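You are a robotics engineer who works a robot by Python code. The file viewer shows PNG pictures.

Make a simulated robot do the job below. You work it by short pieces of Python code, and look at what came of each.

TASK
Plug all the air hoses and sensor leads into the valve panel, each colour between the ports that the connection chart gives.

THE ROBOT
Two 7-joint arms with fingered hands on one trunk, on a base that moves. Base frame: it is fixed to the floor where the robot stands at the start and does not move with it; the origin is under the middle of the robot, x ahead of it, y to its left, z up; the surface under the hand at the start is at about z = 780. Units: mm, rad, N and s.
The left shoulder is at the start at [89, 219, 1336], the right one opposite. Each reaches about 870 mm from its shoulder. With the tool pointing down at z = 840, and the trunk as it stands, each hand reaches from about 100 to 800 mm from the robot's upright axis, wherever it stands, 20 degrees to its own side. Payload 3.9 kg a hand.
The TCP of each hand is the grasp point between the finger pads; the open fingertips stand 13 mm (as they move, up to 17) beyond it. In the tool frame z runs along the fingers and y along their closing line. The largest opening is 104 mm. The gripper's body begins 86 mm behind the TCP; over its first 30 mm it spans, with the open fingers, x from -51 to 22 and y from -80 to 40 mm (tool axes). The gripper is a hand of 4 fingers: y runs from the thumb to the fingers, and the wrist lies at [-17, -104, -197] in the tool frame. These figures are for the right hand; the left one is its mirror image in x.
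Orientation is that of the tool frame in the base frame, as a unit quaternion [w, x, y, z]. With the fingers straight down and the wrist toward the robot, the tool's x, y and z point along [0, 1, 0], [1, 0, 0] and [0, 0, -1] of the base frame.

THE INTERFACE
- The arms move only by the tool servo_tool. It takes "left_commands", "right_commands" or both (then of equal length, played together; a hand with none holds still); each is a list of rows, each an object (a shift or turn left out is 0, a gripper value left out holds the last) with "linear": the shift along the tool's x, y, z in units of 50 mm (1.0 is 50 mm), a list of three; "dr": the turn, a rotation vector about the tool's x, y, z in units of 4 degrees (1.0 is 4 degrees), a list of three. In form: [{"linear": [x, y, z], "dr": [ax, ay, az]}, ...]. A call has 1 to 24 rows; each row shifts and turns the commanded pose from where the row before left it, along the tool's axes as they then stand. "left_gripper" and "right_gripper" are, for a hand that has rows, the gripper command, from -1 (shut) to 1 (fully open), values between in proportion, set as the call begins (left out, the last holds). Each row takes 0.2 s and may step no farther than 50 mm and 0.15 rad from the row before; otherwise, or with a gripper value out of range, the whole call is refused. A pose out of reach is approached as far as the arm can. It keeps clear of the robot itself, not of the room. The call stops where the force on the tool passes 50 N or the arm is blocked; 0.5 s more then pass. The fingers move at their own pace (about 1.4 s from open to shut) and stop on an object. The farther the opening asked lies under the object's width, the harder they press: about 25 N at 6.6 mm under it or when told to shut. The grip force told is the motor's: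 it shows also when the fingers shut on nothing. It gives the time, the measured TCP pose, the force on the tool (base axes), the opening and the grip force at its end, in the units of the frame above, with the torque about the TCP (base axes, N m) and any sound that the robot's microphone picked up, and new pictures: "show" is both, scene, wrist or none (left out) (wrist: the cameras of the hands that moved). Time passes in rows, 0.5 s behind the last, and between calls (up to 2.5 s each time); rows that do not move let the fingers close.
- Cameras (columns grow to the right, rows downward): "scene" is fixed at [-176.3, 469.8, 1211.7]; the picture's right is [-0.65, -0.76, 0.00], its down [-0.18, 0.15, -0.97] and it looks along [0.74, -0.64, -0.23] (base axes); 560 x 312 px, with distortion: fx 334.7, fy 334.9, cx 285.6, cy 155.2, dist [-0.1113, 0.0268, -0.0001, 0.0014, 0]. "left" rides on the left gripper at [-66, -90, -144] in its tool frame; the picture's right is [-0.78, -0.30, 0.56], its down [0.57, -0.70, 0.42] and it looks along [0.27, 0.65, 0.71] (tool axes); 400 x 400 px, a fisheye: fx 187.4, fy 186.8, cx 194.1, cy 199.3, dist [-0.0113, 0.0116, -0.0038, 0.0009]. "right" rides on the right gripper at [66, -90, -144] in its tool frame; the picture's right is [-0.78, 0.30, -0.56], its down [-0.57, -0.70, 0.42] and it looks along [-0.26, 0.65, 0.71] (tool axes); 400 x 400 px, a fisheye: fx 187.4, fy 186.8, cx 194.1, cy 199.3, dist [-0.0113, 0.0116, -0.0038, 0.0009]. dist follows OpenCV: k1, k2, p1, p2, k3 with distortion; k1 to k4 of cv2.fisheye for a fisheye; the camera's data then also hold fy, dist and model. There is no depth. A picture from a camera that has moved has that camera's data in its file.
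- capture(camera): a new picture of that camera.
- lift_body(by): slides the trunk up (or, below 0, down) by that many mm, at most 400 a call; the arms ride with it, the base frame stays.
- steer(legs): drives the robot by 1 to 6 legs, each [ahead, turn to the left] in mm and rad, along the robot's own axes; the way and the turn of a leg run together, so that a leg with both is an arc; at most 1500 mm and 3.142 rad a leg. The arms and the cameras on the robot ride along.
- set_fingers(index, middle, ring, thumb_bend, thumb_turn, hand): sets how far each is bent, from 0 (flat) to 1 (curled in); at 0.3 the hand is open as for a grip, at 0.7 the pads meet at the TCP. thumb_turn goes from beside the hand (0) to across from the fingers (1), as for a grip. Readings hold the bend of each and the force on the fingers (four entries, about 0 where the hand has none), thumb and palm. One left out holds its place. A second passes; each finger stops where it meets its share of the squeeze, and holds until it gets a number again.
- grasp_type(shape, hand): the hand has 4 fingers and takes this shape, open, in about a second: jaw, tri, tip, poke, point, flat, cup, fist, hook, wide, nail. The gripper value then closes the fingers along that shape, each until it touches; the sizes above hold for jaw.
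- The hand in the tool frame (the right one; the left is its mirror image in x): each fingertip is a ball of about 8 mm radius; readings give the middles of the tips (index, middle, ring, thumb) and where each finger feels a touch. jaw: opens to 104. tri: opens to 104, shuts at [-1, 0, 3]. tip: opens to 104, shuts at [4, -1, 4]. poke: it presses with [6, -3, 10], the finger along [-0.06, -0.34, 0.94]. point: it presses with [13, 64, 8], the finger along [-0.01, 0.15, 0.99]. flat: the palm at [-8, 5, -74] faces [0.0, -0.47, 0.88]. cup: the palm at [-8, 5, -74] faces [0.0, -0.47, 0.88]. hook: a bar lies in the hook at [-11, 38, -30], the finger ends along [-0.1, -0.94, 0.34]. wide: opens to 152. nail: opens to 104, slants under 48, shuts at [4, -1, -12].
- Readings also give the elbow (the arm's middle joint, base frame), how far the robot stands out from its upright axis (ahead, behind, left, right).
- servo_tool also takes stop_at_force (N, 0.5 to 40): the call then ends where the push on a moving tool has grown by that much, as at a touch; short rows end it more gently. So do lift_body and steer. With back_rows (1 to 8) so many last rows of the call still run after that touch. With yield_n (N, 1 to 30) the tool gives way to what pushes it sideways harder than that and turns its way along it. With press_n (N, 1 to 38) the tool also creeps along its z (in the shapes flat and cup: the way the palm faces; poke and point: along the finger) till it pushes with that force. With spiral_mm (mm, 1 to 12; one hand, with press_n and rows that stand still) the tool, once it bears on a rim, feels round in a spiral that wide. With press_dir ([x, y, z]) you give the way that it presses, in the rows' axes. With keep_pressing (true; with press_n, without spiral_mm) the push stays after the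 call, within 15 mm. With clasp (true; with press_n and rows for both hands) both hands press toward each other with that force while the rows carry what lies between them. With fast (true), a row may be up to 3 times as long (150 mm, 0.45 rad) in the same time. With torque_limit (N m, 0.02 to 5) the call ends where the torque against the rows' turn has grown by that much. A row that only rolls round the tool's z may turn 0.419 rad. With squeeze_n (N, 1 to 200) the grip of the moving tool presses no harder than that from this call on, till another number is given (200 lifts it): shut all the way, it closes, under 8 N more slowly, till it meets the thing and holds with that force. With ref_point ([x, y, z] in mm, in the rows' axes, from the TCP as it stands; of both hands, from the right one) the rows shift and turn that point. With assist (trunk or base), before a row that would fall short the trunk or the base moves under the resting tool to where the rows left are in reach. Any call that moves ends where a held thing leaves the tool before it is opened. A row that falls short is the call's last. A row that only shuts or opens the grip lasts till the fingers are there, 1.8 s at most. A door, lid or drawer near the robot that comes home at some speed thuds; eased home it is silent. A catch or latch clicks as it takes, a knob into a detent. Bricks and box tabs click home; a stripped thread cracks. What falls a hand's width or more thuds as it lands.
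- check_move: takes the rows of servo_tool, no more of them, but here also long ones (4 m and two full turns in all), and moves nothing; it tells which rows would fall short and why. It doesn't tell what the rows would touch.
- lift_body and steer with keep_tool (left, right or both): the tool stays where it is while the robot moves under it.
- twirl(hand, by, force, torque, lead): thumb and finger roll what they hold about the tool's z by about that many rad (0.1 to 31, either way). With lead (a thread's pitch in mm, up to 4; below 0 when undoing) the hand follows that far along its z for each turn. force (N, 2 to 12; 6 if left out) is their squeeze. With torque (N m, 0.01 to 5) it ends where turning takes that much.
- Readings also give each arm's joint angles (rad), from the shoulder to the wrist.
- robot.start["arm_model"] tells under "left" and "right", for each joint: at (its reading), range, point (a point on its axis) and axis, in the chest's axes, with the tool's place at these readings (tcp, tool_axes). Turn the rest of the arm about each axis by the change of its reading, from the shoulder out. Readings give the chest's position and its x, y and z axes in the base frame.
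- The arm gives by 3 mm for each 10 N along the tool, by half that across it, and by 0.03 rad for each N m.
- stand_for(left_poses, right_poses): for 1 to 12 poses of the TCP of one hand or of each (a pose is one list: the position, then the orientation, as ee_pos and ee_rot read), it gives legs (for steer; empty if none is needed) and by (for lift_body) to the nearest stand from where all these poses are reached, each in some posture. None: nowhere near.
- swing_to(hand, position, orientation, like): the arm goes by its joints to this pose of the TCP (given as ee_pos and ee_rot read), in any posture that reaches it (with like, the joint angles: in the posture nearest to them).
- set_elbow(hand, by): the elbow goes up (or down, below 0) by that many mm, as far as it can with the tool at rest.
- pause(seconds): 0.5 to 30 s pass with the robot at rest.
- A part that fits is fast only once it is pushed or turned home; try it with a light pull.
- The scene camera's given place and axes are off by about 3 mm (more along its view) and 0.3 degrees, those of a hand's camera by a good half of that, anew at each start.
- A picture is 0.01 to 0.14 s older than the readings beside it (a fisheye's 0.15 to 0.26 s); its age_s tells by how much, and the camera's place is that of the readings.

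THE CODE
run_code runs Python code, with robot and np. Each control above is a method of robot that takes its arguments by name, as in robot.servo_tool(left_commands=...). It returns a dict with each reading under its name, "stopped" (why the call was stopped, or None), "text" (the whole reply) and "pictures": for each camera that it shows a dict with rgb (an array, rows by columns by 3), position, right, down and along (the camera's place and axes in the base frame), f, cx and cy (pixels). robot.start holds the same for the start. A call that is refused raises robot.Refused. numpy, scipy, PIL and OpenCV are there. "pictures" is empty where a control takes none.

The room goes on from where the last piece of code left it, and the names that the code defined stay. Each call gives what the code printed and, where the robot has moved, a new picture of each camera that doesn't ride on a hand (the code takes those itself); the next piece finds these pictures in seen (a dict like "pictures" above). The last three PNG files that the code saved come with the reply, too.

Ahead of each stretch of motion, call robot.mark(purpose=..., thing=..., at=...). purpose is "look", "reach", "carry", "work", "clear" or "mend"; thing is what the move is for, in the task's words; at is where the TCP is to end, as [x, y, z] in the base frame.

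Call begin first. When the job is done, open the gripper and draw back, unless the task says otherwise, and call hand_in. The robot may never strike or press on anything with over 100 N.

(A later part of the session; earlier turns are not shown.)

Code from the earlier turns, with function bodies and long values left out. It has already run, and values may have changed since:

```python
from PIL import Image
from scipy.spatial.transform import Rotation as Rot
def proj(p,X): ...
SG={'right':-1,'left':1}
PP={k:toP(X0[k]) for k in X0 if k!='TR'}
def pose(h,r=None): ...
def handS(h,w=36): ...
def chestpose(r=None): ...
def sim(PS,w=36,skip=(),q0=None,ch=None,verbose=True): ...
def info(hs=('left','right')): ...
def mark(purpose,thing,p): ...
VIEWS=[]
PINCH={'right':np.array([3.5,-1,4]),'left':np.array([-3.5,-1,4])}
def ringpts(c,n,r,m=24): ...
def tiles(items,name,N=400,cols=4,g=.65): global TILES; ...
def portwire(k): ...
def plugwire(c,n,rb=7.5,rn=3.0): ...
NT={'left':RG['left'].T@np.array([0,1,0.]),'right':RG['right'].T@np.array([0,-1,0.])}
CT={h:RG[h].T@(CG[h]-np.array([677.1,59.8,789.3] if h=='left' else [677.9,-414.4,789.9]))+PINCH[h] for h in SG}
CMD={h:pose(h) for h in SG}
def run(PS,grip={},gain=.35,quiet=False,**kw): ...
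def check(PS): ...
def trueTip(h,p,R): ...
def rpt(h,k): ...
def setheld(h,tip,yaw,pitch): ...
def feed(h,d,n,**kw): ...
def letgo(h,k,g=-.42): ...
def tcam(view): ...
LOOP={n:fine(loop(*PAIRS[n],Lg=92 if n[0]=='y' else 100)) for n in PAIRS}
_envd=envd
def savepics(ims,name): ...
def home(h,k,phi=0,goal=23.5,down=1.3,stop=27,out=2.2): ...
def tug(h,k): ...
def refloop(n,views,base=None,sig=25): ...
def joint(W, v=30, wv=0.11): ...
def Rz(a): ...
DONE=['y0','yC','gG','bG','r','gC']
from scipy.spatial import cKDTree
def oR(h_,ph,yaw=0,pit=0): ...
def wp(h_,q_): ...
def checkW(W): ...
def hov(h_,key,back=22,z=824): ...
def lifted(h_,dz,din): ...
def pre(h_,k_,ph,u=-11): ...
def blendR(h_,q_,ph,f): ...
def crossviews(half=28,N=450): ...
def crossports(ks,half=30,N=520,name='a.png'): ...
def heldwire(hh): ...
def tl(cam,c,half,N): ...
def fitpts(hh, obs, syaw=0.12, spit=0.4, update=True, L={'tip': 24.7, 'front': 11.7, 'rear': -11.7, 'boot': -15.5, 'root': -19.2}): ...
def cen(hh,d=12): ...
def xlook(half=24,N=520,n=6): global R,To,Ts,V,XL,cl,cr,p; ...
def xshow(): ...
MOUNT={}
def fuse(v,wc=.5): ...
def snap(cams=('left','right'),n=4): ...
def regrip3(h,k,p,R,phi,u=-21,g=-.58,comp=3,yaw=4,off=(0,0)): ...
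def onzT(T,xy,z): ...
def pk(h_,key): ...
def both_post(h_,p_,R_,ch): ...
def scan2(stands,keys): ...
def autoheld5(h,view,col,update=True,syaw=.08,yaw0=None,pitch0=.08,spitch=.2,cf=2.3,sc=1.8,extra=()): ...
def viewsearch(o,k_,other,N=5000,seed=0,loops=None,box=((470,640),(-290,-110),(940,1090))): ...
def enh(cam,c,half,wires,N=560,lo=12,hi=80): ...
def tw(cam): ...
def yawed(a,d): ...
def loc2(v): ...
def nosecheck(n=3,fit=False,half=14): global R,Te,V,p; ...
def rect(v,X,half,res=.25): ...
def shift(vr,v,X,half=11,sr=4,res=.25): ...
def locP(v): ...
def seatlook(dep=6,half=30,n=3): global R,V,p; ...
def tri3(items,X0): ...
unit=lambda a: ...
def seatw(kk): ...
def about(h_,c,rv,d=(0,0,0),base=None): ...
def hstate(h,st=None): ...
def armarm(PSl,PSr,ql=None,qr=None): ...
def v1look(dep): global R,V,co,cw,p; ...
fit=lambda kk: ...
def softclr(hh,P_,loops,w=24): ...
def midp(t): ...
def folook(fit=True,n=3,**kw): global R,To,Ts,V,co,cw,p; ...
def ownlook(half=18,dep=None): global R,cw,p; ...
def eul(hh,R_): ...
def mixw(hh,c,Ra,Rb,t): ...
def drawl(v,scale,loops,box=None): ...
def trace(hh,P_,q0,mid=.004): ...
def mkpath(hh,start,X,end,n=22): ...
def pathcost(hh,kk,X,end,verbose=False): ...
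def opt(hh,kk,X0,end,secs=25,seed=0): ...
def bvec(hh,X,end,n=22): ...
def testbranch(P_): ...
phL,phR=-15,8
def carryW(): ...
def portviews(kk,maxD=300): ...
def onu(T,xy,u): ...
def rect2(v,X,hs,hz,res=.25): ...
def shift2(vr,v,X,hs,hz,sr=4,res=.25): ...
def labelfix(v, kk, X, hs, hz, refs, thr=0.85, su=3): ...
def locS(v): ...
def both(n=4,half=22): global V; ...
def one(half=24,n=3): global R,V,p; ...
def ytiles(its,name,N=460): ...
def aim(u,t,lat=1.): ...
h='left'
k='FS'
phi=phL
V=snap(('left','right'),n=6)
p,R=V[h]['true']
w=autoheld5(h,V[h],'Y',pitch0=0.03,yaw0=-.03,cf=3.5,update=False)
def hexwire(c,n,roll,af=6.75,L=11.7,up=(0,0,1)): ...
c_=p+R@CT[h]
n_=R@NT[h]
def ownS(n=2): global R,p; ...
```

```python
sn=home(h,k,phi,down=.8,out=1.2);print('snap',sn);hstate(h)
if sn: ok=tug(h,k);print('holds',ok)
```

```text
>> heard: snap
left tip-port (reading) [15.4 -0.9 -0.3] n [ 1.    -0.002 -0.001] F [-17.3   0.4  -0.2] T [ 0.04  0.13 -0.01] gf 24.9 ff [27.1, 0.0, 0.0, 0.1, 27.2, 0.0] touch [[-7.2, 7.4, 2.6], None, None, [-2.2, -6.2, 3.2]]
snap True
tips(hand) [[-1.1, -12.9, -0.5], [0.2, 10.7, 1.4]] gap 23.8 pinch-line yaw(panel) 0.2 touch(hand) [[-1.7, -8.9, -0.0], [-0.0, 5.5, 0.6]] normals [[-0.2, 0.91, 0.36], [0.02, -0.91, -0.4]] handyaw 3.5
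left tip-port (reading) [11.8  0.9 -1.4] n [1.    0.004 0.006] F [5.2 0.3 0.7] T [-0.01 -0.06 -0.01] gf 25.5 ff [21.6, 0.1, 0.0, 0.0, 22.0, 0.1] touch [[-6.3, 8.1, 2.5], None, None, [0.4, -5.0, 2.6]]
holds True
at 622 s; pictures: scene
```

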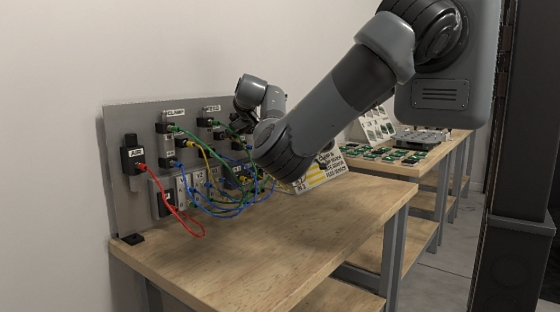

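```python
mark('clear','yellow lead plug in FEED SENSOR',pose(h)[0]);letgo(h,k,g=-.54);CMD['left']=pose('left');info()
V=snap(('scene','left','right'),n=3);locS(V['left']);locS(V['right'])
refloop('yF',[V['scene'],V['left'],V['right']],sig=35)
Image.fromarray(np.hstack([drawl(V['left'],2,['yF','y0','bG','gG']),drawl(V['right'],2,['yF','y0','bG','gG'])])).save('a.png')
def vsearch(N=30000,seed=0):
    rg=np.random.default_rng(seed);o='left';k_='IN3';s=handS(o,25);L=np.vstack([LOOP[n] for n in DONE+['yF']]);tree=cKDTree(L);t,Rm=MOUNT[o];out=[]
    po,Ro=V['right']['true'];so=handS('right',14);Xo=so[:,:3]@Ro.T+po;p0,R0=CMD[o];ch=chestpose()
    for i in range(N):
        q_=np.r_[rg.uniform(470,660),rg.uniform(-380,-150),rg.uniform(900,1100),rg.uniform(-40,50),rg.uniform(-60,20),rg.uniform(-10,40)];p_,R_=wp(o,q_);cam=p_+R_@t;ax=R_@Rm[:,2]
        T=PP[k_]-[8,0,0];D=np.linalg.norm(T-cam);v=(T-cam)/D
        if D>330 or v@ax<.6 or v[0]>.76: continue
        X=s[:,:3]@R_.T+p_;d=(tree.query(X)[0]-s[:,3]-3).min()
        if d<12: continue
        def segd(Y): a=np.clip((Y-cam)@v,25,D-6);return np.linalg.norm(Y-cam-a[:,None]*v,axis=1)
        vis=min((segd(X[:52])-s[:52,3]).min()-8,segd(L).min()-6,(segd(Xo)-so[:,3]).min()-1)
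        if vis<3: continue
        if (np.linalg.norm(X[:,None]-Xo[None],axis=2)-s[:,3][:,None]-so[:,3][None]).min()<25: continue
        if np.min(list(_envd(X,s[:,3]).values()))<15: continue
        el=np.degrees(np.arctan2(-v[2],-v[1]));out.append((el,D,D+.25*np.linalg.norm(p_-p0)+60*Rot.from_matrix(R_@R0.T).magnitude(),q_.round().astype(int).tolist(),'vis%.0f clr%.0f'%(vis,d),(cam-PP[k_]).round().tolist()))
    for lo in range(0,100,10):
        c=sorted([x for x in out if lo<=x[0]<lo+10],key=lambda x:x[2])
        for x in c[:2]: print(lo,len(c),'el %.0f D %.0f sc %.0f'%x[:3],*x[3:])
    return out
VS=vsearch()
```

```text
open 26.0
left pinch [ 695.3 -217.2 1027.3] F [ 0.6 -0.2 -0.5] w 26.0 gf 0.0 tips [-8.0, 19.0, 4.6] [0.2, -21.2, 2.1] ff [0.2, 0.0, 0.1, 0.1, 0.1, 0.0] q [ 0.64  0.39 -0.75  1.72  0.39 -0.93 -0.73]
right pinch [ 678.5 -393.9  875.1] F [-0.2  0.1 -0.2] w 9.4 gf 11.2 tips [8.2, 9.9, 4.5] [-0.2, -15.1, 2.3] ff [11.0, 0.1, 0.0, 0.0, 11.0, 0.0] q [ 0.78  1.11 -1.35  1.42 -2.12 -0.25  2.66]
loc v431 [0. 0. 0. 0. 0. 0.] {} rms 0.0
left label fix [[-1.6, 0.4], [-1.7, 0.5]]
loc v432 [0. 0. 0. 0. 0. 0.] {} rms 0.0
right label fix [[-0.7, 1.2], [-1.0, 1.2]]
yF [-49. -28.  -1. -10. -11. -28. -15.   8. -10.] [[682, -219, 1027], [619, -223, 991], [564, -238, 931], [539, -265, 891], [535, -294, 870], [541, -324, 854], [569, -355, 850], [622, -383, 862], [682, -395, 874]]
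30 1 el 39 D 319 sc 429 [581, -358, 1018, -14, -57, -9] vis4 clr18 [-171.0, 213.0, 172.0]
40 5 el 45 D 311 sc 421 [585, -371, 1002, 14, -52, 16] vis4 clr13 [-161.0, 192.0, 191.0]
40 5 el 41 D 307 sc 423 [580, -371, 1031, 10, -57, -2] vis5 clr24 [-156.0, 203.0, 175.0]
50 1 el 56 D 329 sc 450 [561, -364, 991, -12, -57, 29] vis5 clr31 [-162.0, 164.0, 240.0]
at 623 s; pictures: scene, a.png
```

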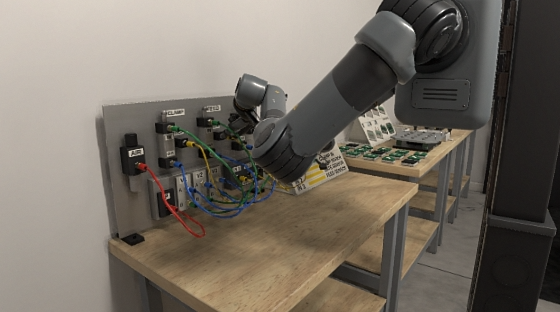

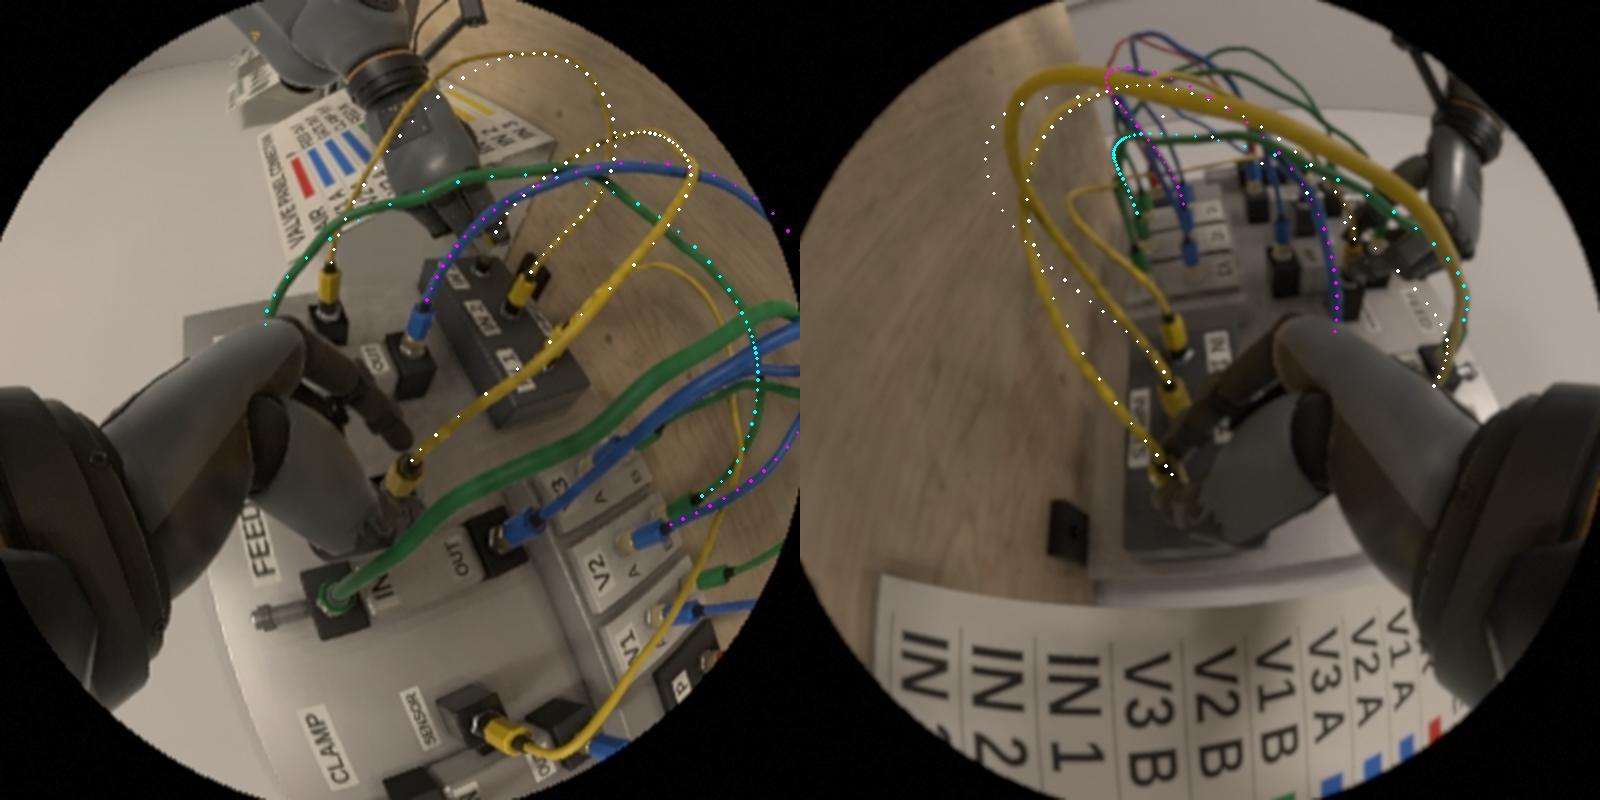

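```python
h='right';k='IN3';phi=phR
V=snap(('left','right'),n=9);locS(V['left']);p,R=locS(V['right']);hstate(h)
co,cw=tcam(V['left']),tcam(V['right']);print('cam',(co['position']-PP[k]).round(),(cw['position']-PP[k]).round())
t,n_=trueTip(h,p,R);print((t-PP[k]).round(1),n_.round(3),'pinch',(p+R@PINCH[h]-PP[k]).round(1),'err',(pose(h)[0]-CMD[h][0]).round(1))
def sockw(kk): return [ringpts(PP[kk]+[x,0,0],[1,0,0],r_,18) for x,r_ in ((0,2.8),(0,5.2),(12,5.2),(15,8.5))]
c_=p+R@CT[h]
tiles([(co,PP[k]+[0,22,5],50,sockw(k)+seatw('IN2'),'side'),(co,PP[k]+[-4,0,0],20,[],'side'),(co,PP[k]+[-4,0,0],20,sockw(k)+plugwire(c_,n_,7,3),'side'),(cw,c_-6*n_,15,[],'own'),(cw,c_-6*n_,15,hexwire(c_,n_,22),'own'),(tcam(VIEWS[59]),PP[k],20,sockw(k),'59')],'a.png',N=560,cols=3,g=.7)
```

```text
loc v433 [0. 0. 0. 0. 0. 0.] {} rms 0.0
left label fix [[-1.6, 0.4], [-1.7, 0.5]]
loc v434 [0. 0. 0. 0. 0. 0.] {} rms 0.0
right label fix [[-0.7, 1.2], [-1.0, 1.2]]
tips(hand) [[-0.6, 11.6, -1.6], [-0.5, -14.7, 1.2]] gap 26.5 pinch-line yaw(panel) -3.2 touch(hand) [[-1.0, 6.5, -0.9], [-0.0, -8.5, 0.1]] normals [[-0.14, -0.99, -0.01], [0.13, 0.99, -0.04]] handyaw -3.4
cam [-185.  227.  209.] [-202.  -69.   33.]
[-4.9 -0.8  0.1] [1.    0.01  0.007] pinch [-34.9   0.2   2.3] err [-0.8  0.2 -1.3]
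at 623 s; pictures: a.png
```

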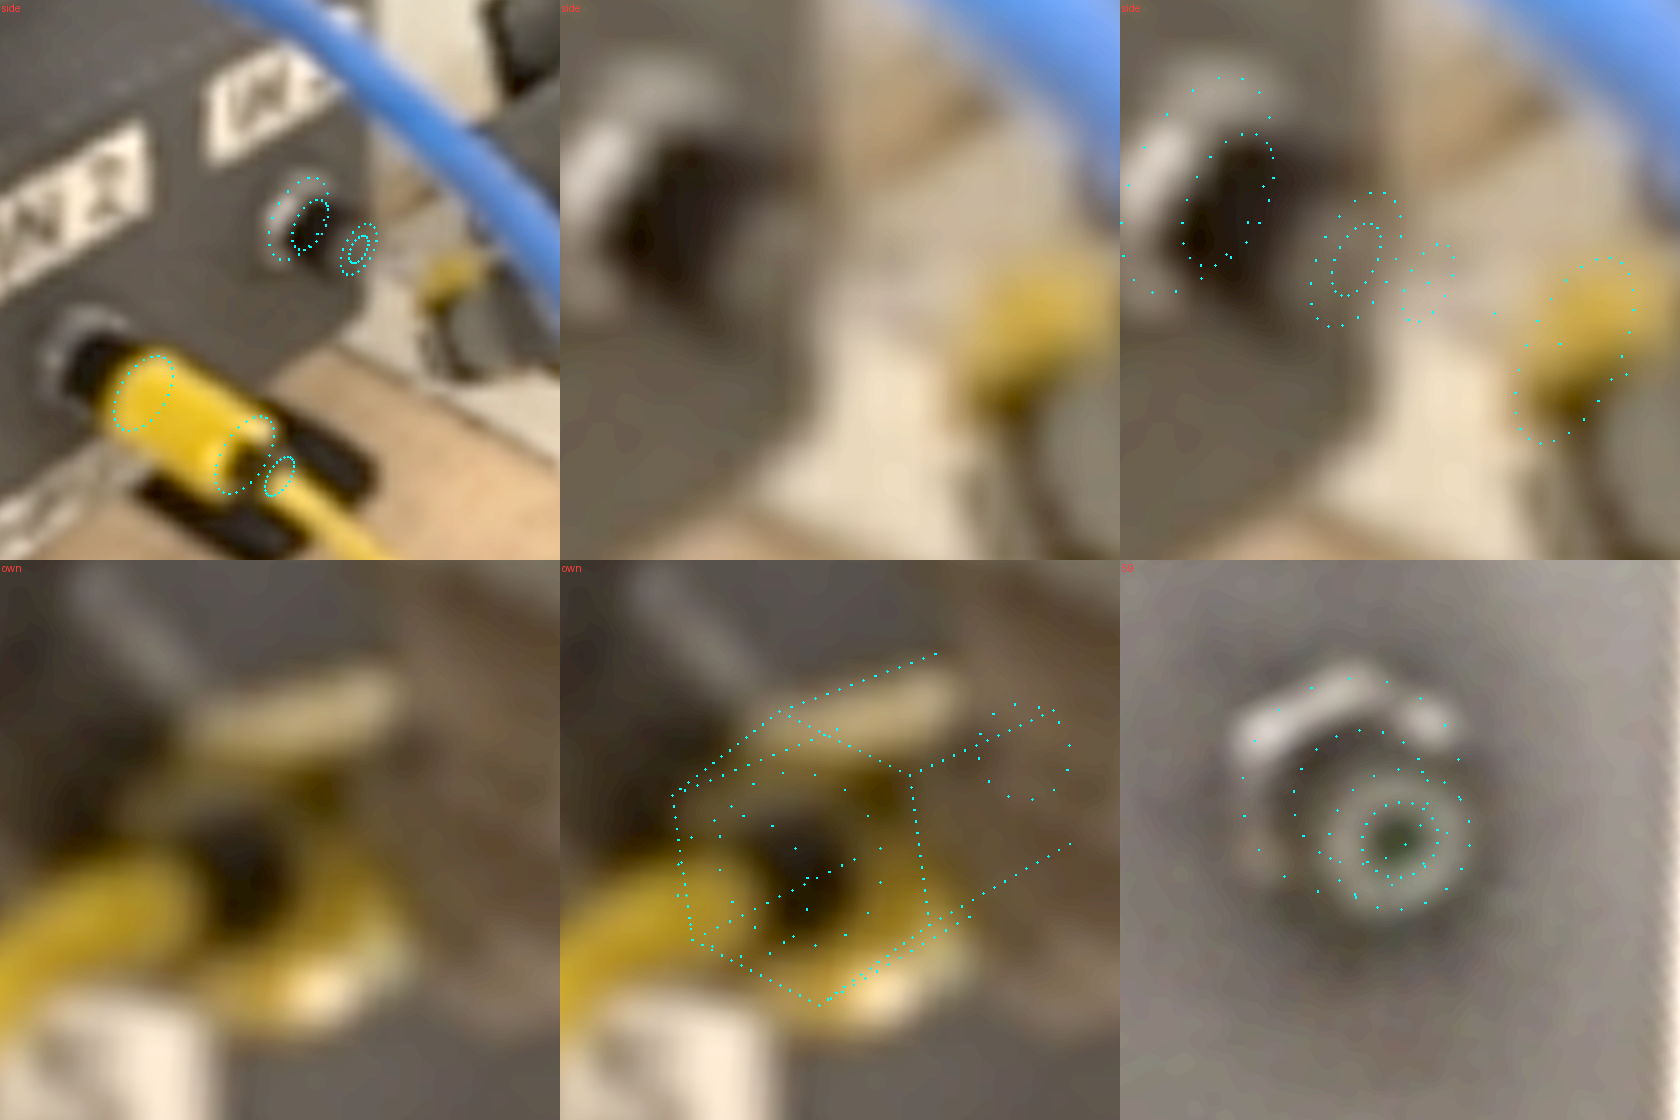

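```python
tp=t+[0,0,0];rear=t-37.7*n_;rear[1:]=PP[k][1:]+[-1.1,-.8];tp[1:]=PP[k][1:]+[-2.9,-.85];n2=unit(tp-rear);NT[h]=R.T@n2;CT[h]=R.T@(tp-26*n2-p)
mark('work','yellow lead plug into IN 3',pose(h)[0]+[19,3,1])
r=feed(h,[3.8,3.0,.8],3,stop_at_force=3);rpt(h,k);hstate(h)
def in3look(n=6):
    global V,p,R,co,cw
    V=snap(('left','right'),n=n);locS(V['left']);p,R=locS(V['right']);co,cw=tcam(V['left']),tcam(V['right'])
    t,n_=trueTip(h,p,R);print('tip-port',(t-PP[k]).round(1),n_.round(3),'pinch',(p+R@PINCH[h]-PP[k]).round(1),'err',(pose(h)[0]-CMD[h][0]).round(1));c_=p+R@CT[h]
    tiles([(co,PP[k]+[-4,0,0],20,[],'side'),(co,PP[k]+[-4,0,0],20,sockw(k)+plugwire(c_,n_,7,3),'side'),(cw,c_-6*n_,15,[],'own'),(cw,c_-6*n_,15,hexwire(c_,n_,22),'own')],'a.png',N=520,cols=2,g=.7)
in3look()
```

```text
right tip-port (reading) [ 0.4 -0.1 -0.3] n [ 0.999 -0.048 -0.002] F [ 0.1  0.1 -0.6] T [0.01 0.01 0.  ] gf 11.3 ff [11.0, 0.0, 0.0, 0.1, 10.9, 0.0] touch [[6.3, 5.3, 3.6], None, None, [2.3, -9.9, 4.1]]
tips(hand) [[-0.6, 11.6, -1.6], [-0.5, -14.7, 1.2]] gap 26.5 pinch-line yaw(panel) -3.2 touch(hand) [[-0.7, 6.7, -0.5], [0.0, -9.0, -0.8]] normals [[-0.08, -0.99, 0.08], [0.13, 0.97, -0.21]] handyaw -3.4
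loc v435 [0. 0. 0. 0. 0. 0.] {} rms 0.0
left label fix [[-1.4, 0.4], [-1.6, 0.5]]
loc v436 [0. 0. 0. 0. 0. 0.] {} rms 0.0
right label fix [[1.3, -0.4], [1.0, -0.5]]
tip-port [ 0.2  1.3 -1. ] [ 0.999 -0.048 -0.002] pinch [-29.8   4.4   2.2] err [ 0.7 -0.9 -0.2]
at 624 s; pictures: scene, a.png
```

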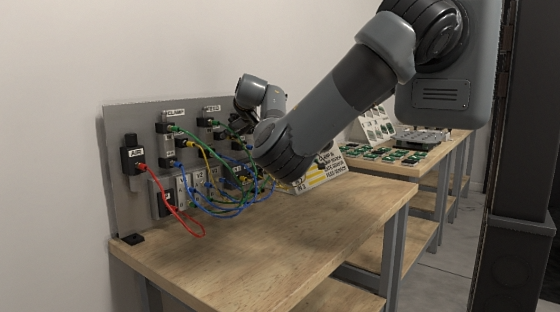

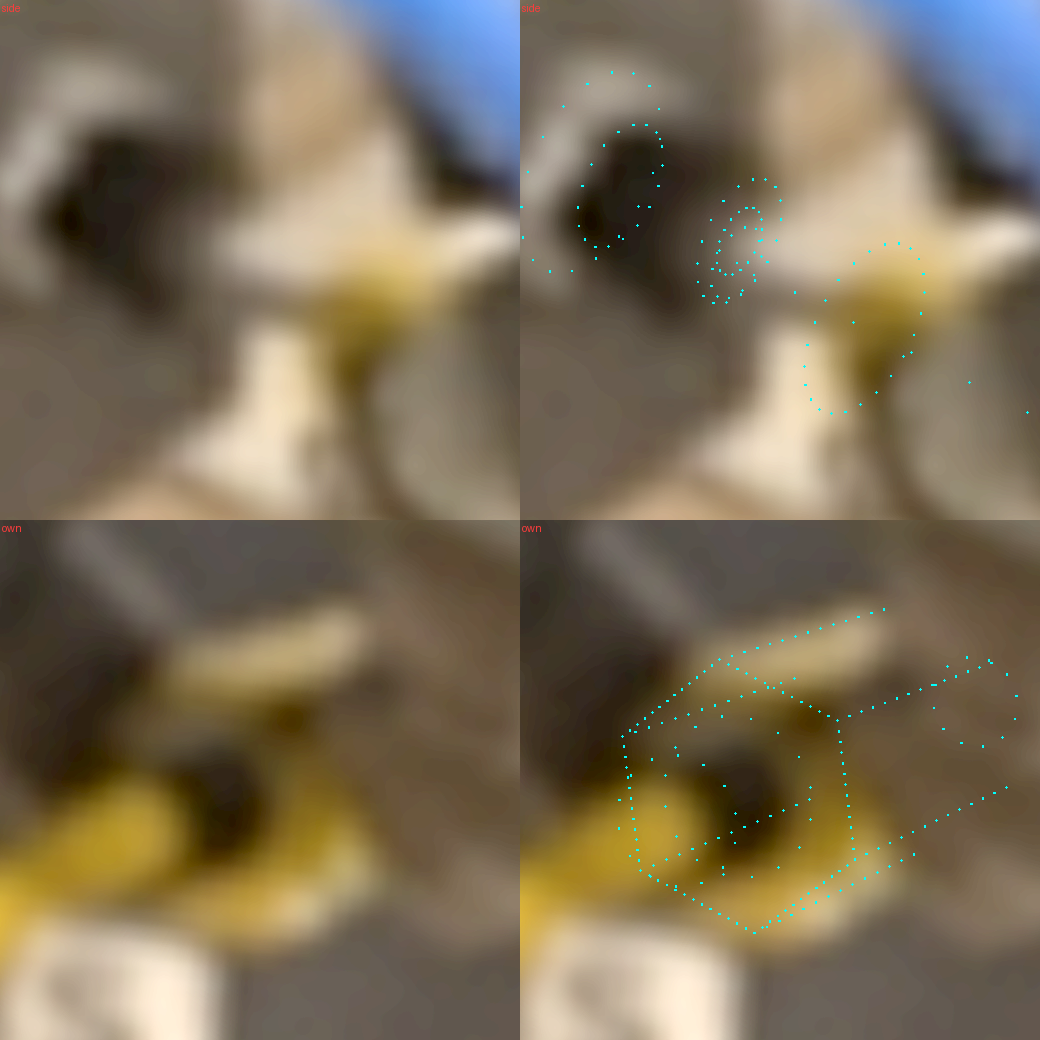

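```python
pc,Rc=CMD[h]
PS={h:[(pc+[1.0,-.1,.5],Rc)]+[(pc+[1+1.9*(i+1),-.1,.6],Rc) for i in range(6)]}
r=run(PS,gain=0,quiet=True,stop_at_force=4.5);rpt(h,k);hstate(h);in3look(4)
```

```text
>> stopped in row 7 (right hand): the force on the tool changed by as much as was asked; the commanded pose now lies on the row's line, as far along as the tool got
right tip-port (reading) [5.7 0.2 0.8] n [ 0.999 -0.05   0.002] F [-1.1 -0.8 -1.4] T [ 0.01  0.05 -0.03] gf 23.2 ff [20.6, 0.1, 0.0, 0.0, 21.3, 0.0] touch [[6.0, 6.0, 3.5], None, None, [1.5, -8.0, 2.3]]
tips(hand) [[-0.6, 11.6, -1.6], [-0.6, -12.7, 0.7]] gap 24.5 pinch-line yaw(panel) -3.6 touch(hand) [[-0.5, 7.3, -0.1], [-0.5, -7.4, 1.3]] normals [[-0.03, -0.98, 0.2], [0.08, 0.97, 0.25]] handyaw -3.5
loc v437 [0. 0. 0. 0. 0. 0.] {} rms 0.0
left label fix [[-1.6, 0.2], [-1.7, 0.1]]
loc v438 [0. 0. 0. 0. 0. 0.] {} rms 0.0
right label fix [[1.2, -0.9], [0.9, -0.9]]
tip-port [ 5.6  1.1 -0. ] [ 0.999 -0.05   0.002] pinch [-24.4   4.3   3. ] err [0. 0. 0.]
at 626 s; pictures: scene, a.png
```

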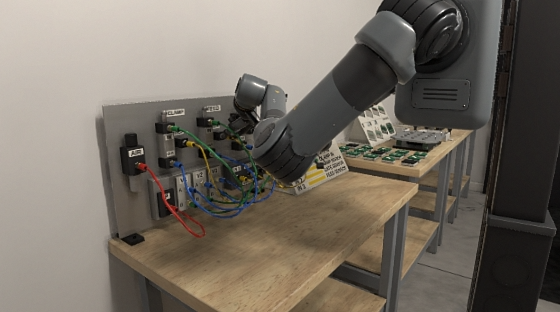

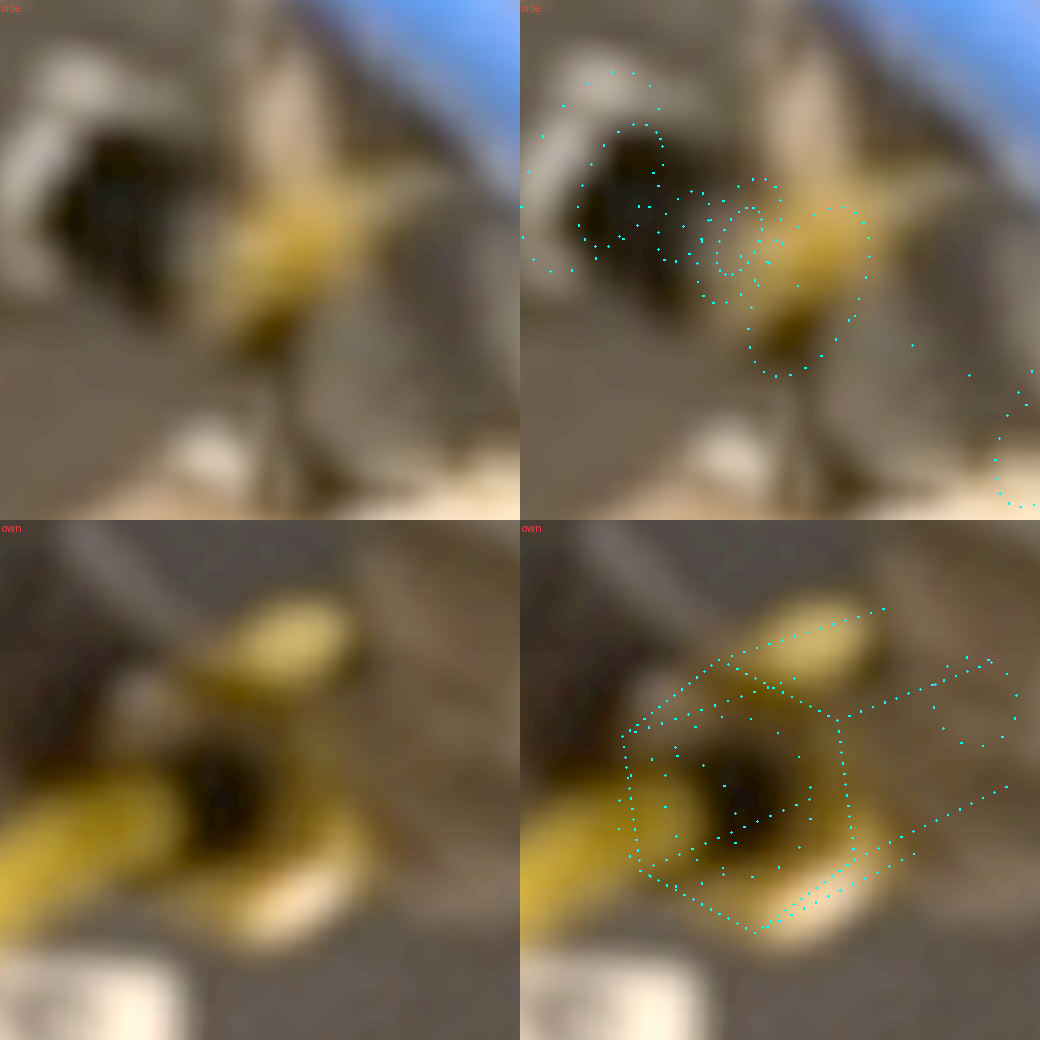

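```python
tipc=PP[k]+[4,0,0];fw=[.8,2,3.6,5.4]
PS={h:[about(h,tipc,np.array([0,0,3.2])*min(1,(i+1)/3),np.array([fw[i],0,0])+np.array([0,-.9,-.3])*min(1,(i+1)/3)) for i in range(4)]};check(PS)
r=run(PS,gain=0,quiet=True,stop_at_force=14);rpt(h,k);hstate(h);ownS()
```

```text
check: every row is in reach
right tip-port (reading) [ 8.2  0.2 -0.6] n [ 1.     0.012 -0.003] F [-5.4  1.  -0.2] T [0.02 0.08 0.03] gf 24.8 ff [24.3, 0.0, 0.0, 0.1, 24.1, 0.0] touch [[6.4, 5.6, 4.1], None, None, [1.9, -8.3, 2.0]]
tips(hand) [[-0.6, 11.6, -1.6], [-0.1, -12.9, 1.1]] gap 24.6 pinch-line yaw(panel) 1.1 touch(hand) [[-0.3, 7.0, -0.8], [-1.1, -7.6, 1.2]] normals [[0.05, -1.0, 0.02], [-0.17, 0.97, 0.17]] handyaw 0.1
loc v439 [0. 0. 0. 0. 0. 0.] {} rms 0.0
right label fix [[0.7, 0.9], [0.4, 0.9]]
tip-port [8.3 0.8 0.4] [ 1.     0.013 -0.003] pinch [-21.9   2.    3.6] err [-2.9  0.5 -1. ]
at 627 s; pictures: scene, a.png
```

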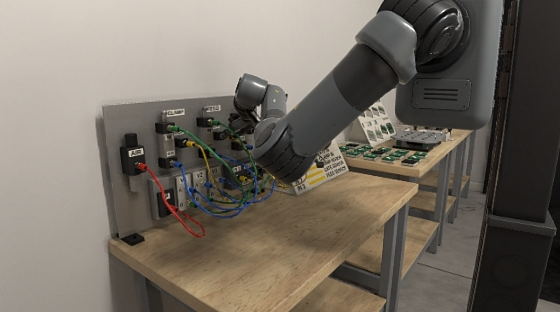

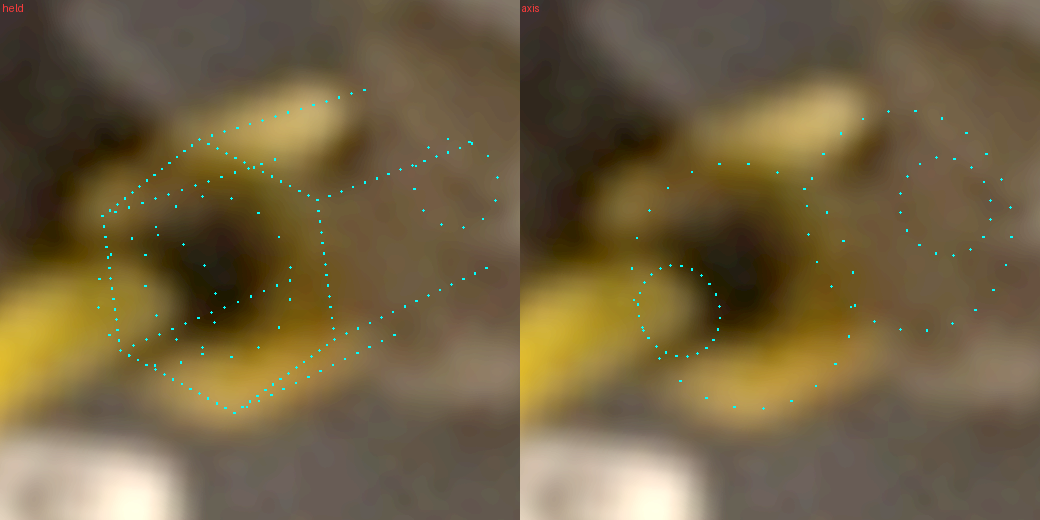

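```python
sn=home(h,k,phi,down=1.0,out=1.5);print('snap',sn);hstate(h)
if sn: ok=tug(h,k);print('holds',ok)
```

```text
>> heard: snap
right tip-port (reading) [14.5  0.1  0.2] n [ 1.     0.015 -0.005] F [-17.8   0.4   2.2] T [ 0.01  0.11 -0.02] gf 25.3 ff [27.8, 0.0, 0.1, 0.1, 27.0, 0.0] touch [[6.0, 5.8, 3.7], None, None, [1.9, -7.9, 1.5]]
snap True
tips(hand) [[-0.6, 11.6, -1.6], [-0.1, -12.9, 1.1]] gap 24.6 pinch-line yaw(panel) 1.2 touch(hand) [[-0.3, 7.1, -0.2], [-1.4, -7.2, 1.6]] normals [[0.06, -0.99, 0.14], [-0.21, 0.95, 0.24]] handyaw 0.2
right tip-port (reading) [11.9 -0.7 -1.5] n [1.    0.009 0.   ] F [ 1.  -0.4 -1.2] T [-0.   -0.01 -0.1 ] gf 25.2 ff [21.6, 0.0, 0.0, 0.0, 22.2, 0.0] touch [[6.3, 4.4, 4.4], None, None, [-1.6, -8.3, 1.4]]
right tip-port (reading) [11.8 -0.8 -1.1] n [1.    0.009 0.   ] F [ 6.  -0.6 -1.6] T [ 0.02 -0.04 -0.07] gf 25.4 ff [21.7, 0.0, 0.0, 0.0, 22.2, 0.0] touch [[6.3, 5.0, 4.3], None, None, [-1.1, -8.0, 2.2]]
holds True
at 631 s; pictures: scene
```

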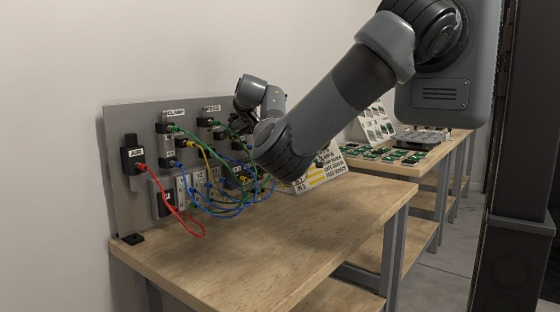

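```python
mark('clear','yellow lead plug in IN 3',pose(h)[0]);letgo(h,k,g=-.54);DONE.append('yF');CMD['right']=pose('right');CMD['left']=pose('left');info()
V=snap(('left','right'),n=6);locS(V['left']);locS(V['right']);VF=dict(V)
def seatsheet(views,name,keys=None,N=260,cols=5):
    its=[];s={c:handS(c,25) for c in SG}
    for kk in keys or PP:
        best=None
        for v in views:
            cam=tcam(v);T=PP[kk]-[8,0,0];d=T-cam['position'];D=np.linalg.norm(d);u_=d/D
            if v['cam']!='scene':
                if u_@cam['along']<.45: continue
                uv=proj(cam,T)[0]
                if not(8<uv[0]<391 and 8<uv[1]<391) or np.hypot(uv[0]-194,uv[1]-199)>200: continue
            st=v['st'];vis=99
            for hh in SG:
                R_=Rot.from_quat(np.roll(st[hh+'_ee_rot'],-1)).as_matrix();p_=np.array(st[hh+'_ee_pos'],float)
                p_,R_=v['poses'][hh];X=s[hh][:52,:3]@R_.T+p_;a=np.clip((X-cam['position'])@u_,25,D-10);vis=min(vis,(np.linalg.norm(X-cam['position']-a[:,None]*u_,axis=1)-s[hh][:52,3]).min())
            if vis<3: continue
            sc=cam['f']/D*np.sqrt(1-u_[0]**2)
            if best is None or sc>best[0]: best=(sc,v,cam)
        if best: its.append((best[2],PP[kk]-[10,0,0],28,seatw(kk),'%s v%d %.2f'%(kk,best[1]['id'],best[0])))
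        else: print('no view of',kk)
    tiles(its,name,N=N,cols=cols,g=.65)
for v in V.values(): v['poses']={hh:pose(hh) for hh in SG}
seatsheet(list(V.values()),'a.png',N=300)
```

```text
open 23.9
left pinch [ 695.4 -217.1 1027.3] F [ 0.6  1.2 -0.5] w 26.1 gf 0.0 tips [-8.0, 19.0, 4.6] [0.2, -21.2, 2.1] ff [0.0, 0.0, 0.1, 0.1, 0.0, 0.1] q [ 0.64  0.39 -0.76  1.72  0.39 -0.93 -0.73]
right pinch [ 695.2 -393.8  876. ] F [ 0.2 -0.8  0.4] w 23.9 gf 0.1 tips [8.2, 19.8, 4.9] [-0.8, -21.1, 3.5] ff [0.0, 0.0, 0.0, 0.1, 0.0, 0.0] q [ 0.96  1.08 -1.56  1.32 -2.18 -0.34  2.83]
loc v440 [0. 0. 0. 0. 0. 0.] {} rms 0.0
left label fix [[-1.6, 0.5], [-1.7, 0.6]]
loc v441 [0. 0. 0. 0. 0. 0.] {} rms 0.0
right label fix [[1.0, 0.5], [0.7, 0.5]]
no view of FS
no view of GI
no view of IN3
at 632 s; pictures: scene, a.png
```

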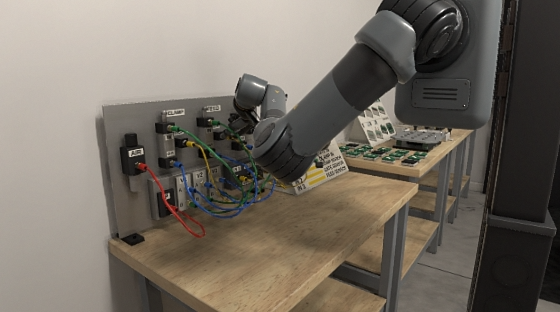

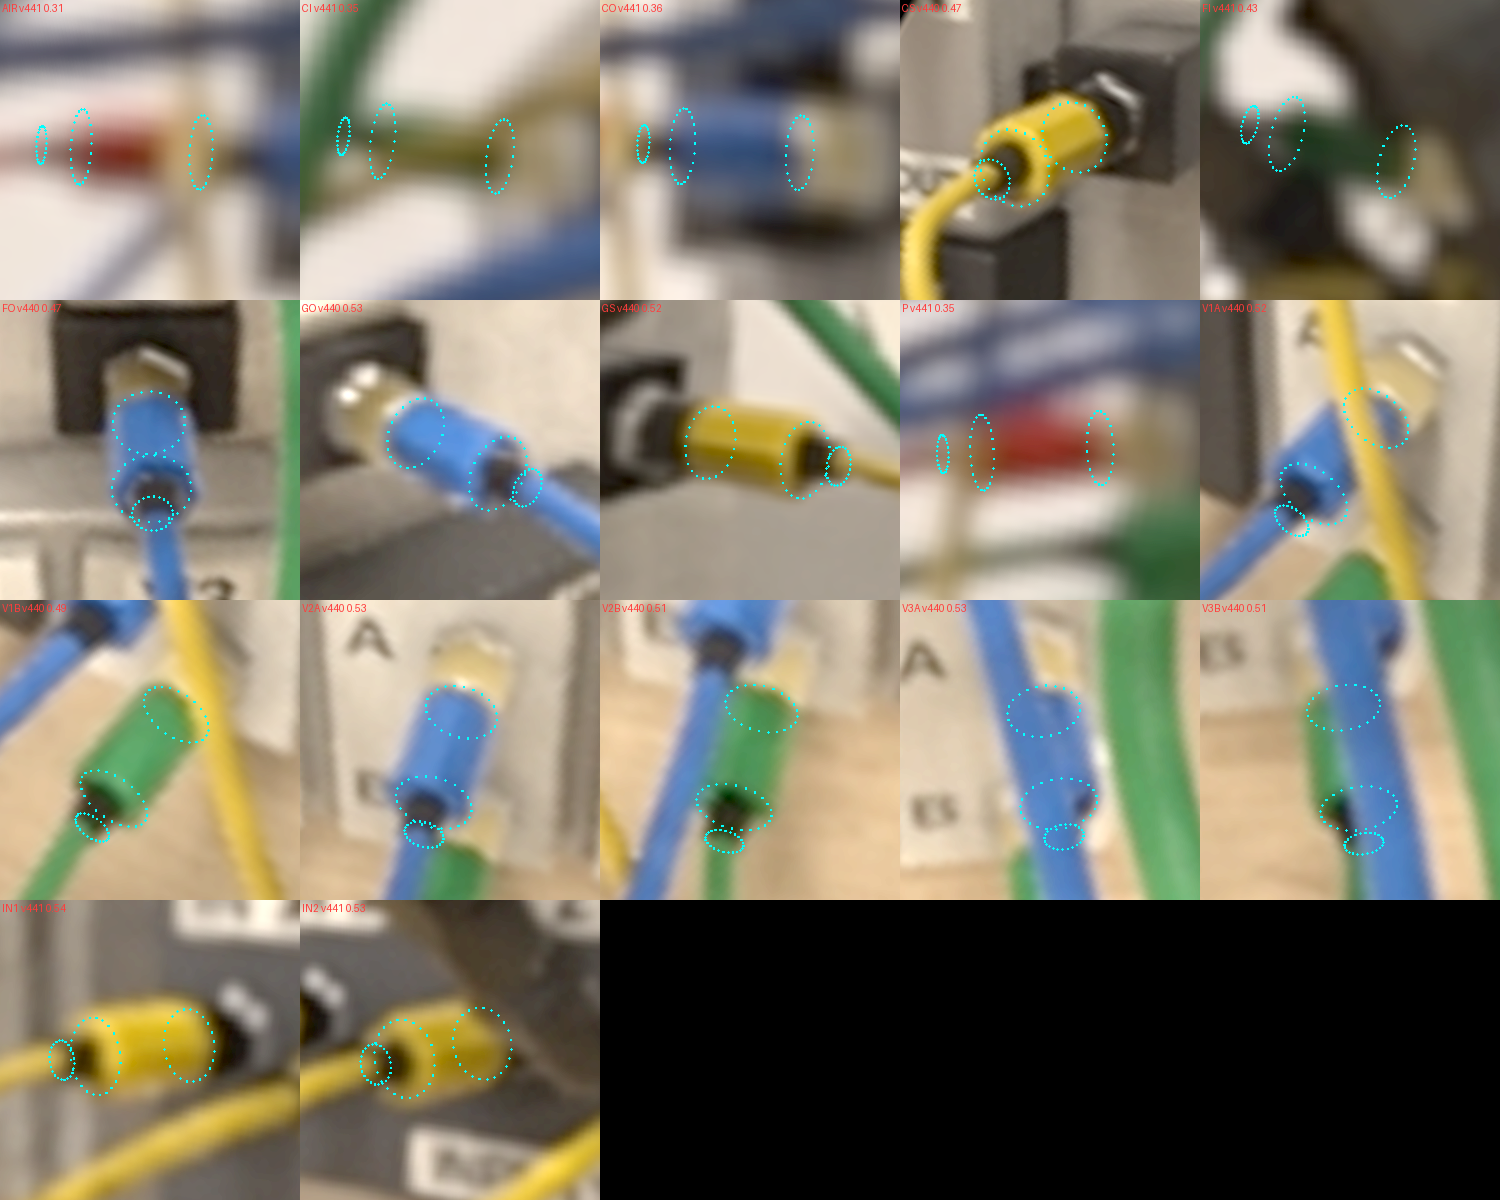

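```python
refloop('yF',[V['left'],V['right']],base=LOOP['yF'],sig=12);refloop('y0',[V['left'],V['right']],base=LOOP['y0'],sig=12)
Image.fromarray(np.hstack([drawl(V['left'],2,['yF','y0','gF','gG']),drawl(V['right'],2,['yF','y0','bG','gG'])])).save('a.png')
print(eul('left',CMD['left'][1]),eul('right',CMD['right'][1]))
Wl=[wp('left',[684,-221,1040,-15,2,0]),wp('left',[640,-228,1048,-15,0,0]),wp('left',[575,-228,1045,-12,-5,0]),wp('left',[515,-205,1035,-8,-8,0])]
for Wr in ([wp('right',[684,-396,889,10,0,0]),wp('right',[648,-422,886,14,3,-2]),wp('right',[585,-455,878,14,9,-4]),wp('right',[505,-462,890,12,14,-3])],
           [wp('right',[686,-397,890,14,0,0]),wp('right',[655,-428,884,20,3,-2]),wp('right',[590,-462,878,18,9,-4]),wp('right',[505,-468,895,12,14,-3])]):
    PS=joint({'left':Wl,'right':Wr},v=24,wv=.09);sim(PS,w=25,skip=('FS','IN3'));check(PS)
    for hh in PS: print(hh,softclr(hh,PS[hh],DONE,w=25))
    print('plug',[round(float(_envd(handS('right',25)[:,:3]@R_.T+p_,handS('right',25)[:,3])['IN3'].min()),1) for p_,R_ in PS['right'][:5]])
```

```text
yF [ 4.  2.  8. -4. -3.  6. -4.  0. -3.] [[682, -219, 1027], [617, -223, 993], [561, -239, 938], [541, -266, 903], [544, -293, 881], [550, -320, 858], [572, -352, 848], [622, -382, 860], [682, -395, 874]]
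y0 [-5. -1. 14.  2.  0. -0. -4.  1.  8.] [[682, -339, 874], [633, -336, 865], [588, -338, 854], [540, -360, 857], [517, -389, 884], [529, -406, 924], [566, -400, 970], [622, -378, 1009], [682, -365, 1027]]
[-14.8   3.8  -0. ] [8.  0.2 1.6]
left n 11 ikerr 0 margin (np.float64(0.14), 10, 4) q [ 0.2   0.7  -0.72  2.38  0.47 -0.9  -0.79] [('~yF', (11.6, 0, 10)), ('~gF', (13.4, 0, 16)), ('FI', (20.7, 0, 14)), ('Fsens', (26.9, 0, 0))]
right n 11 ikerr 0 margin (np.float64(0.2), 0, 7) q [ 0.25  1.44 -1.27  1.92 -1.58 -0.7   1.93] [('~y0', (6.9, 4, 9)), ('~yF', (8.8, 0, 10)), ('chart', (16.1, 3, 10)), ('IN2', (23.8, 0, 0))]
arm-arm (137, 0)
check: every row is in reach
left {'gF': (13, 0, 16, 'at405'), 'yF': (12, 0, 10, 'at0')}
right {'y0': (7, 4, 9, 'at300'), 'yF': (9, 0, 10, 'at440')}
plug [2.3, 8.5, 16.5, 34.1, 53.7]
left n 11 ikerr 0 margin (np.float64(0.14), 10, 4) q [ 0.2   0.7  -0.72  2.38  0.47 -0.9  -0.79] [('~yF', (11.7, 0, 11)), ('~gF', (13.0, 0, 16)), ('FI', (20.2, 0, 14)), ('Fsens', (24.1, 0, 0))]
right n 11 ikerr 0 margin (np.float64(0.16), 0, 7) q [ 0.3   1.48 -1.34  1.93 -1.57 -0.73  1.95] [('chart', (7.2, 3, 10)), ('~yF', (8.9, 0, 10)), ('~y0', (18.4, 1, 44)), ('IN2', (23.1, 0, 0))]
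arm-arm (139, 0)
check: every row is in reach
left {'gF': (13, 0, 16, 'at405'), 'yF': (12, 0, 11, 'at0')}
right {'yF': (9, 0, 10, 'at440')}
plug [1.4, 6.6, 8.9, 26.4, 48.1]
at 632 s; pictures: scene, a.png
```

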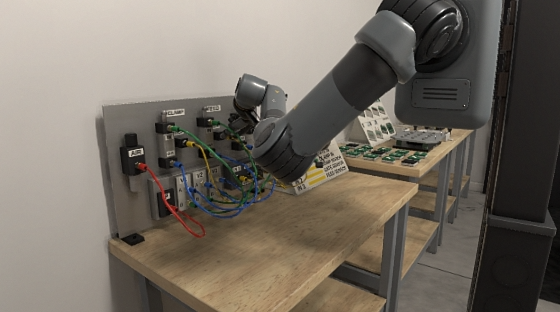

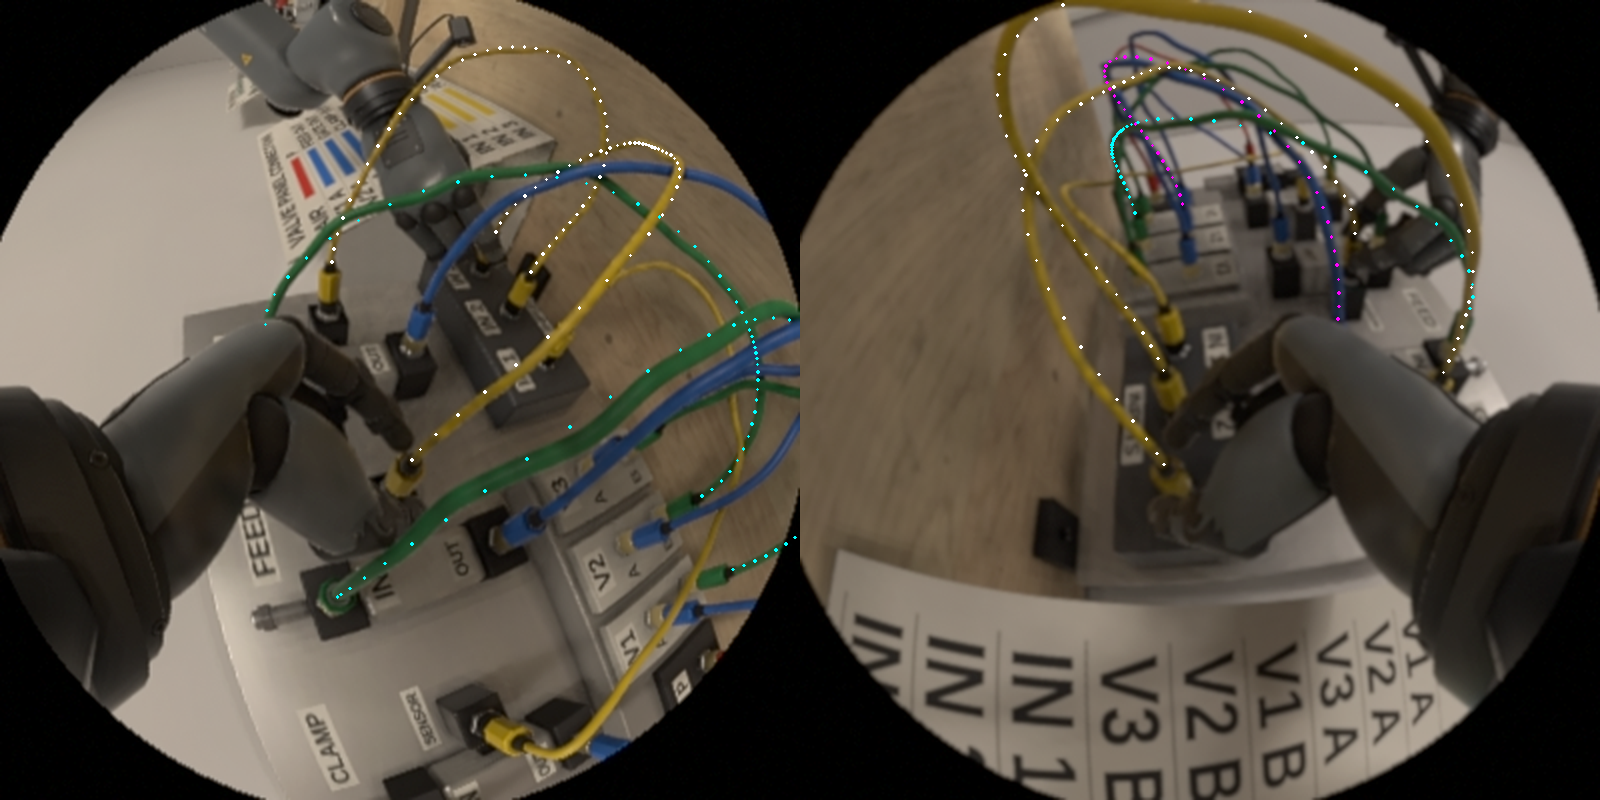

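```python
Wr=[wp('right',[684,-396,889,10,0,0]),wp('right',[648,-422,886,14,3,-2]),wp('right',[585,-455,878,14,9,-4]),wp('right',[505,-462,890,12,14,-3]),wp('right',[455,-475,900,10,16,0]),wp('right',[405,-490,905,8,18,0])]
Wl2=Wl[:3]+[wp('left',[515,-205,1028,-8,-8,0]),wp('left',[462,-150,985,0,-10,0]),wp('left',[415,-70,930,8,-12,0])]
PS=joint({'left':Wl2,'right':Wr},v=26,wv=.09);n=len(PS['left']);print(n,[(i,(PS['left'][i][0]+PS['left'][i][1]@PINCH['left']).round().tolist(),(PS['right'][i][0]+PS['right'][i][1]@PINCH['right']).round().tolist()) for i in range(8,n)])
cut=next(i for i in range(n) if (PS['left'][i][0]+PS['left'][i][1]@PINCH['left'])[0]<480 and (PS['right'][i][0]+PS['right'][i][1]@PINCH['right'])[0]<475)+1
q=sim({hh:PS[hh][:cut] for hh in PS},w=25,skip=('FS','IN3'));sim({hh:PS[hh][cut:] for hh in PS},w=104,q0=q);check(PS)
for hh in PS: print(hh,softclr(hh,PS[hh][:cut],DONE,w=25),softclr(hh,PS[hh][cut-1:],DONE,w=104))
print(cut)
```

```text
17 [(8, [514.0, -204.0, 1028.0], [504.0, -462.0, 890.0]), (9, [497.0, -191.0, 1017.0], [487.0, -466.0, 894.0]), (10, [481.0, -174.0, 1004.0], [473.0, -470.0, 897.0]), (11, [466.0, -156.0, 989.0], [459.0, -474.0, 899.0]), (12, [453.0, -138.0, 976.0], [446.0, -477.0, 901.0]), (13, [441.0, -120.0, 963.0], [434.0, -481.0, 903.0]), (14, [430.0, -100.0, 950.0], [422.0, -485.0, 904.0]), (15, [420.0, -80.0, 937.0], [410.0, -488.0, 905.0]), (16, [415.0, -70.0, 930.0], [405.0, -490.0, 905.0])]
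left n 12 ikerr 0 margin (np.float64(0.06), 11, 4) q [-0.09  0.95 -0.6   2.45  0.7  -0.55 -0.96] [('~yF', (11.7, 0, 10)), ('~gF', (13.6, 0, 16)), ('FI', (20.8, 0, 14)), ('Fsens', (27.5, 0, 0))]
right n 12 ikerr 0 margin (np.float64(0.2), 0, 7) q [ 0.16  1.55 -1.29  2.06 -1.51 -0.75  1.85] [('~y0', (7.8, 3, 9)), ('~yF', (9.0, 0, 10)), ('chart', (17.6, 2, 10)), ('IN2', (24.3, 0, 0))]
arm-arm (138, 0)
left n 5 ikerr 0 margin (np.float64(0.06), 0, 4) q [ 0.38  1.61 -1.36  2.34  0.95  0.35 -0.93] [('~gC', (76.4, 0, 10)), ('~bF', (96.8, 1, 0)), ('chest', (102.4, 0, 66)), ('~gF', (104.3, 0, 0))]
right n 5 ikerr 0 margin (np.float64(0.34), 4, 4) q [ 0.06  1.64 -1.34  2.18 -1.51 -0.88  1.78] [('~y0', (48.0, 0, 0)), ('table', (95.5, 0, 10)), ('chest', (119.1, 4, 52)), ('~yF', (131.3, 0, 0))]
arm-arm (216, 0)
check: every row is in reach
left {'gF': (14, 0, 16, 'at405'), 'yF': (12, 0, 10, 'at0')} {}
right {'y0': (8, 3, 9, 'at305'), 'yF': (9, 0, 10, 'at440')} {}
12
at 632 s; pictures: scene
```

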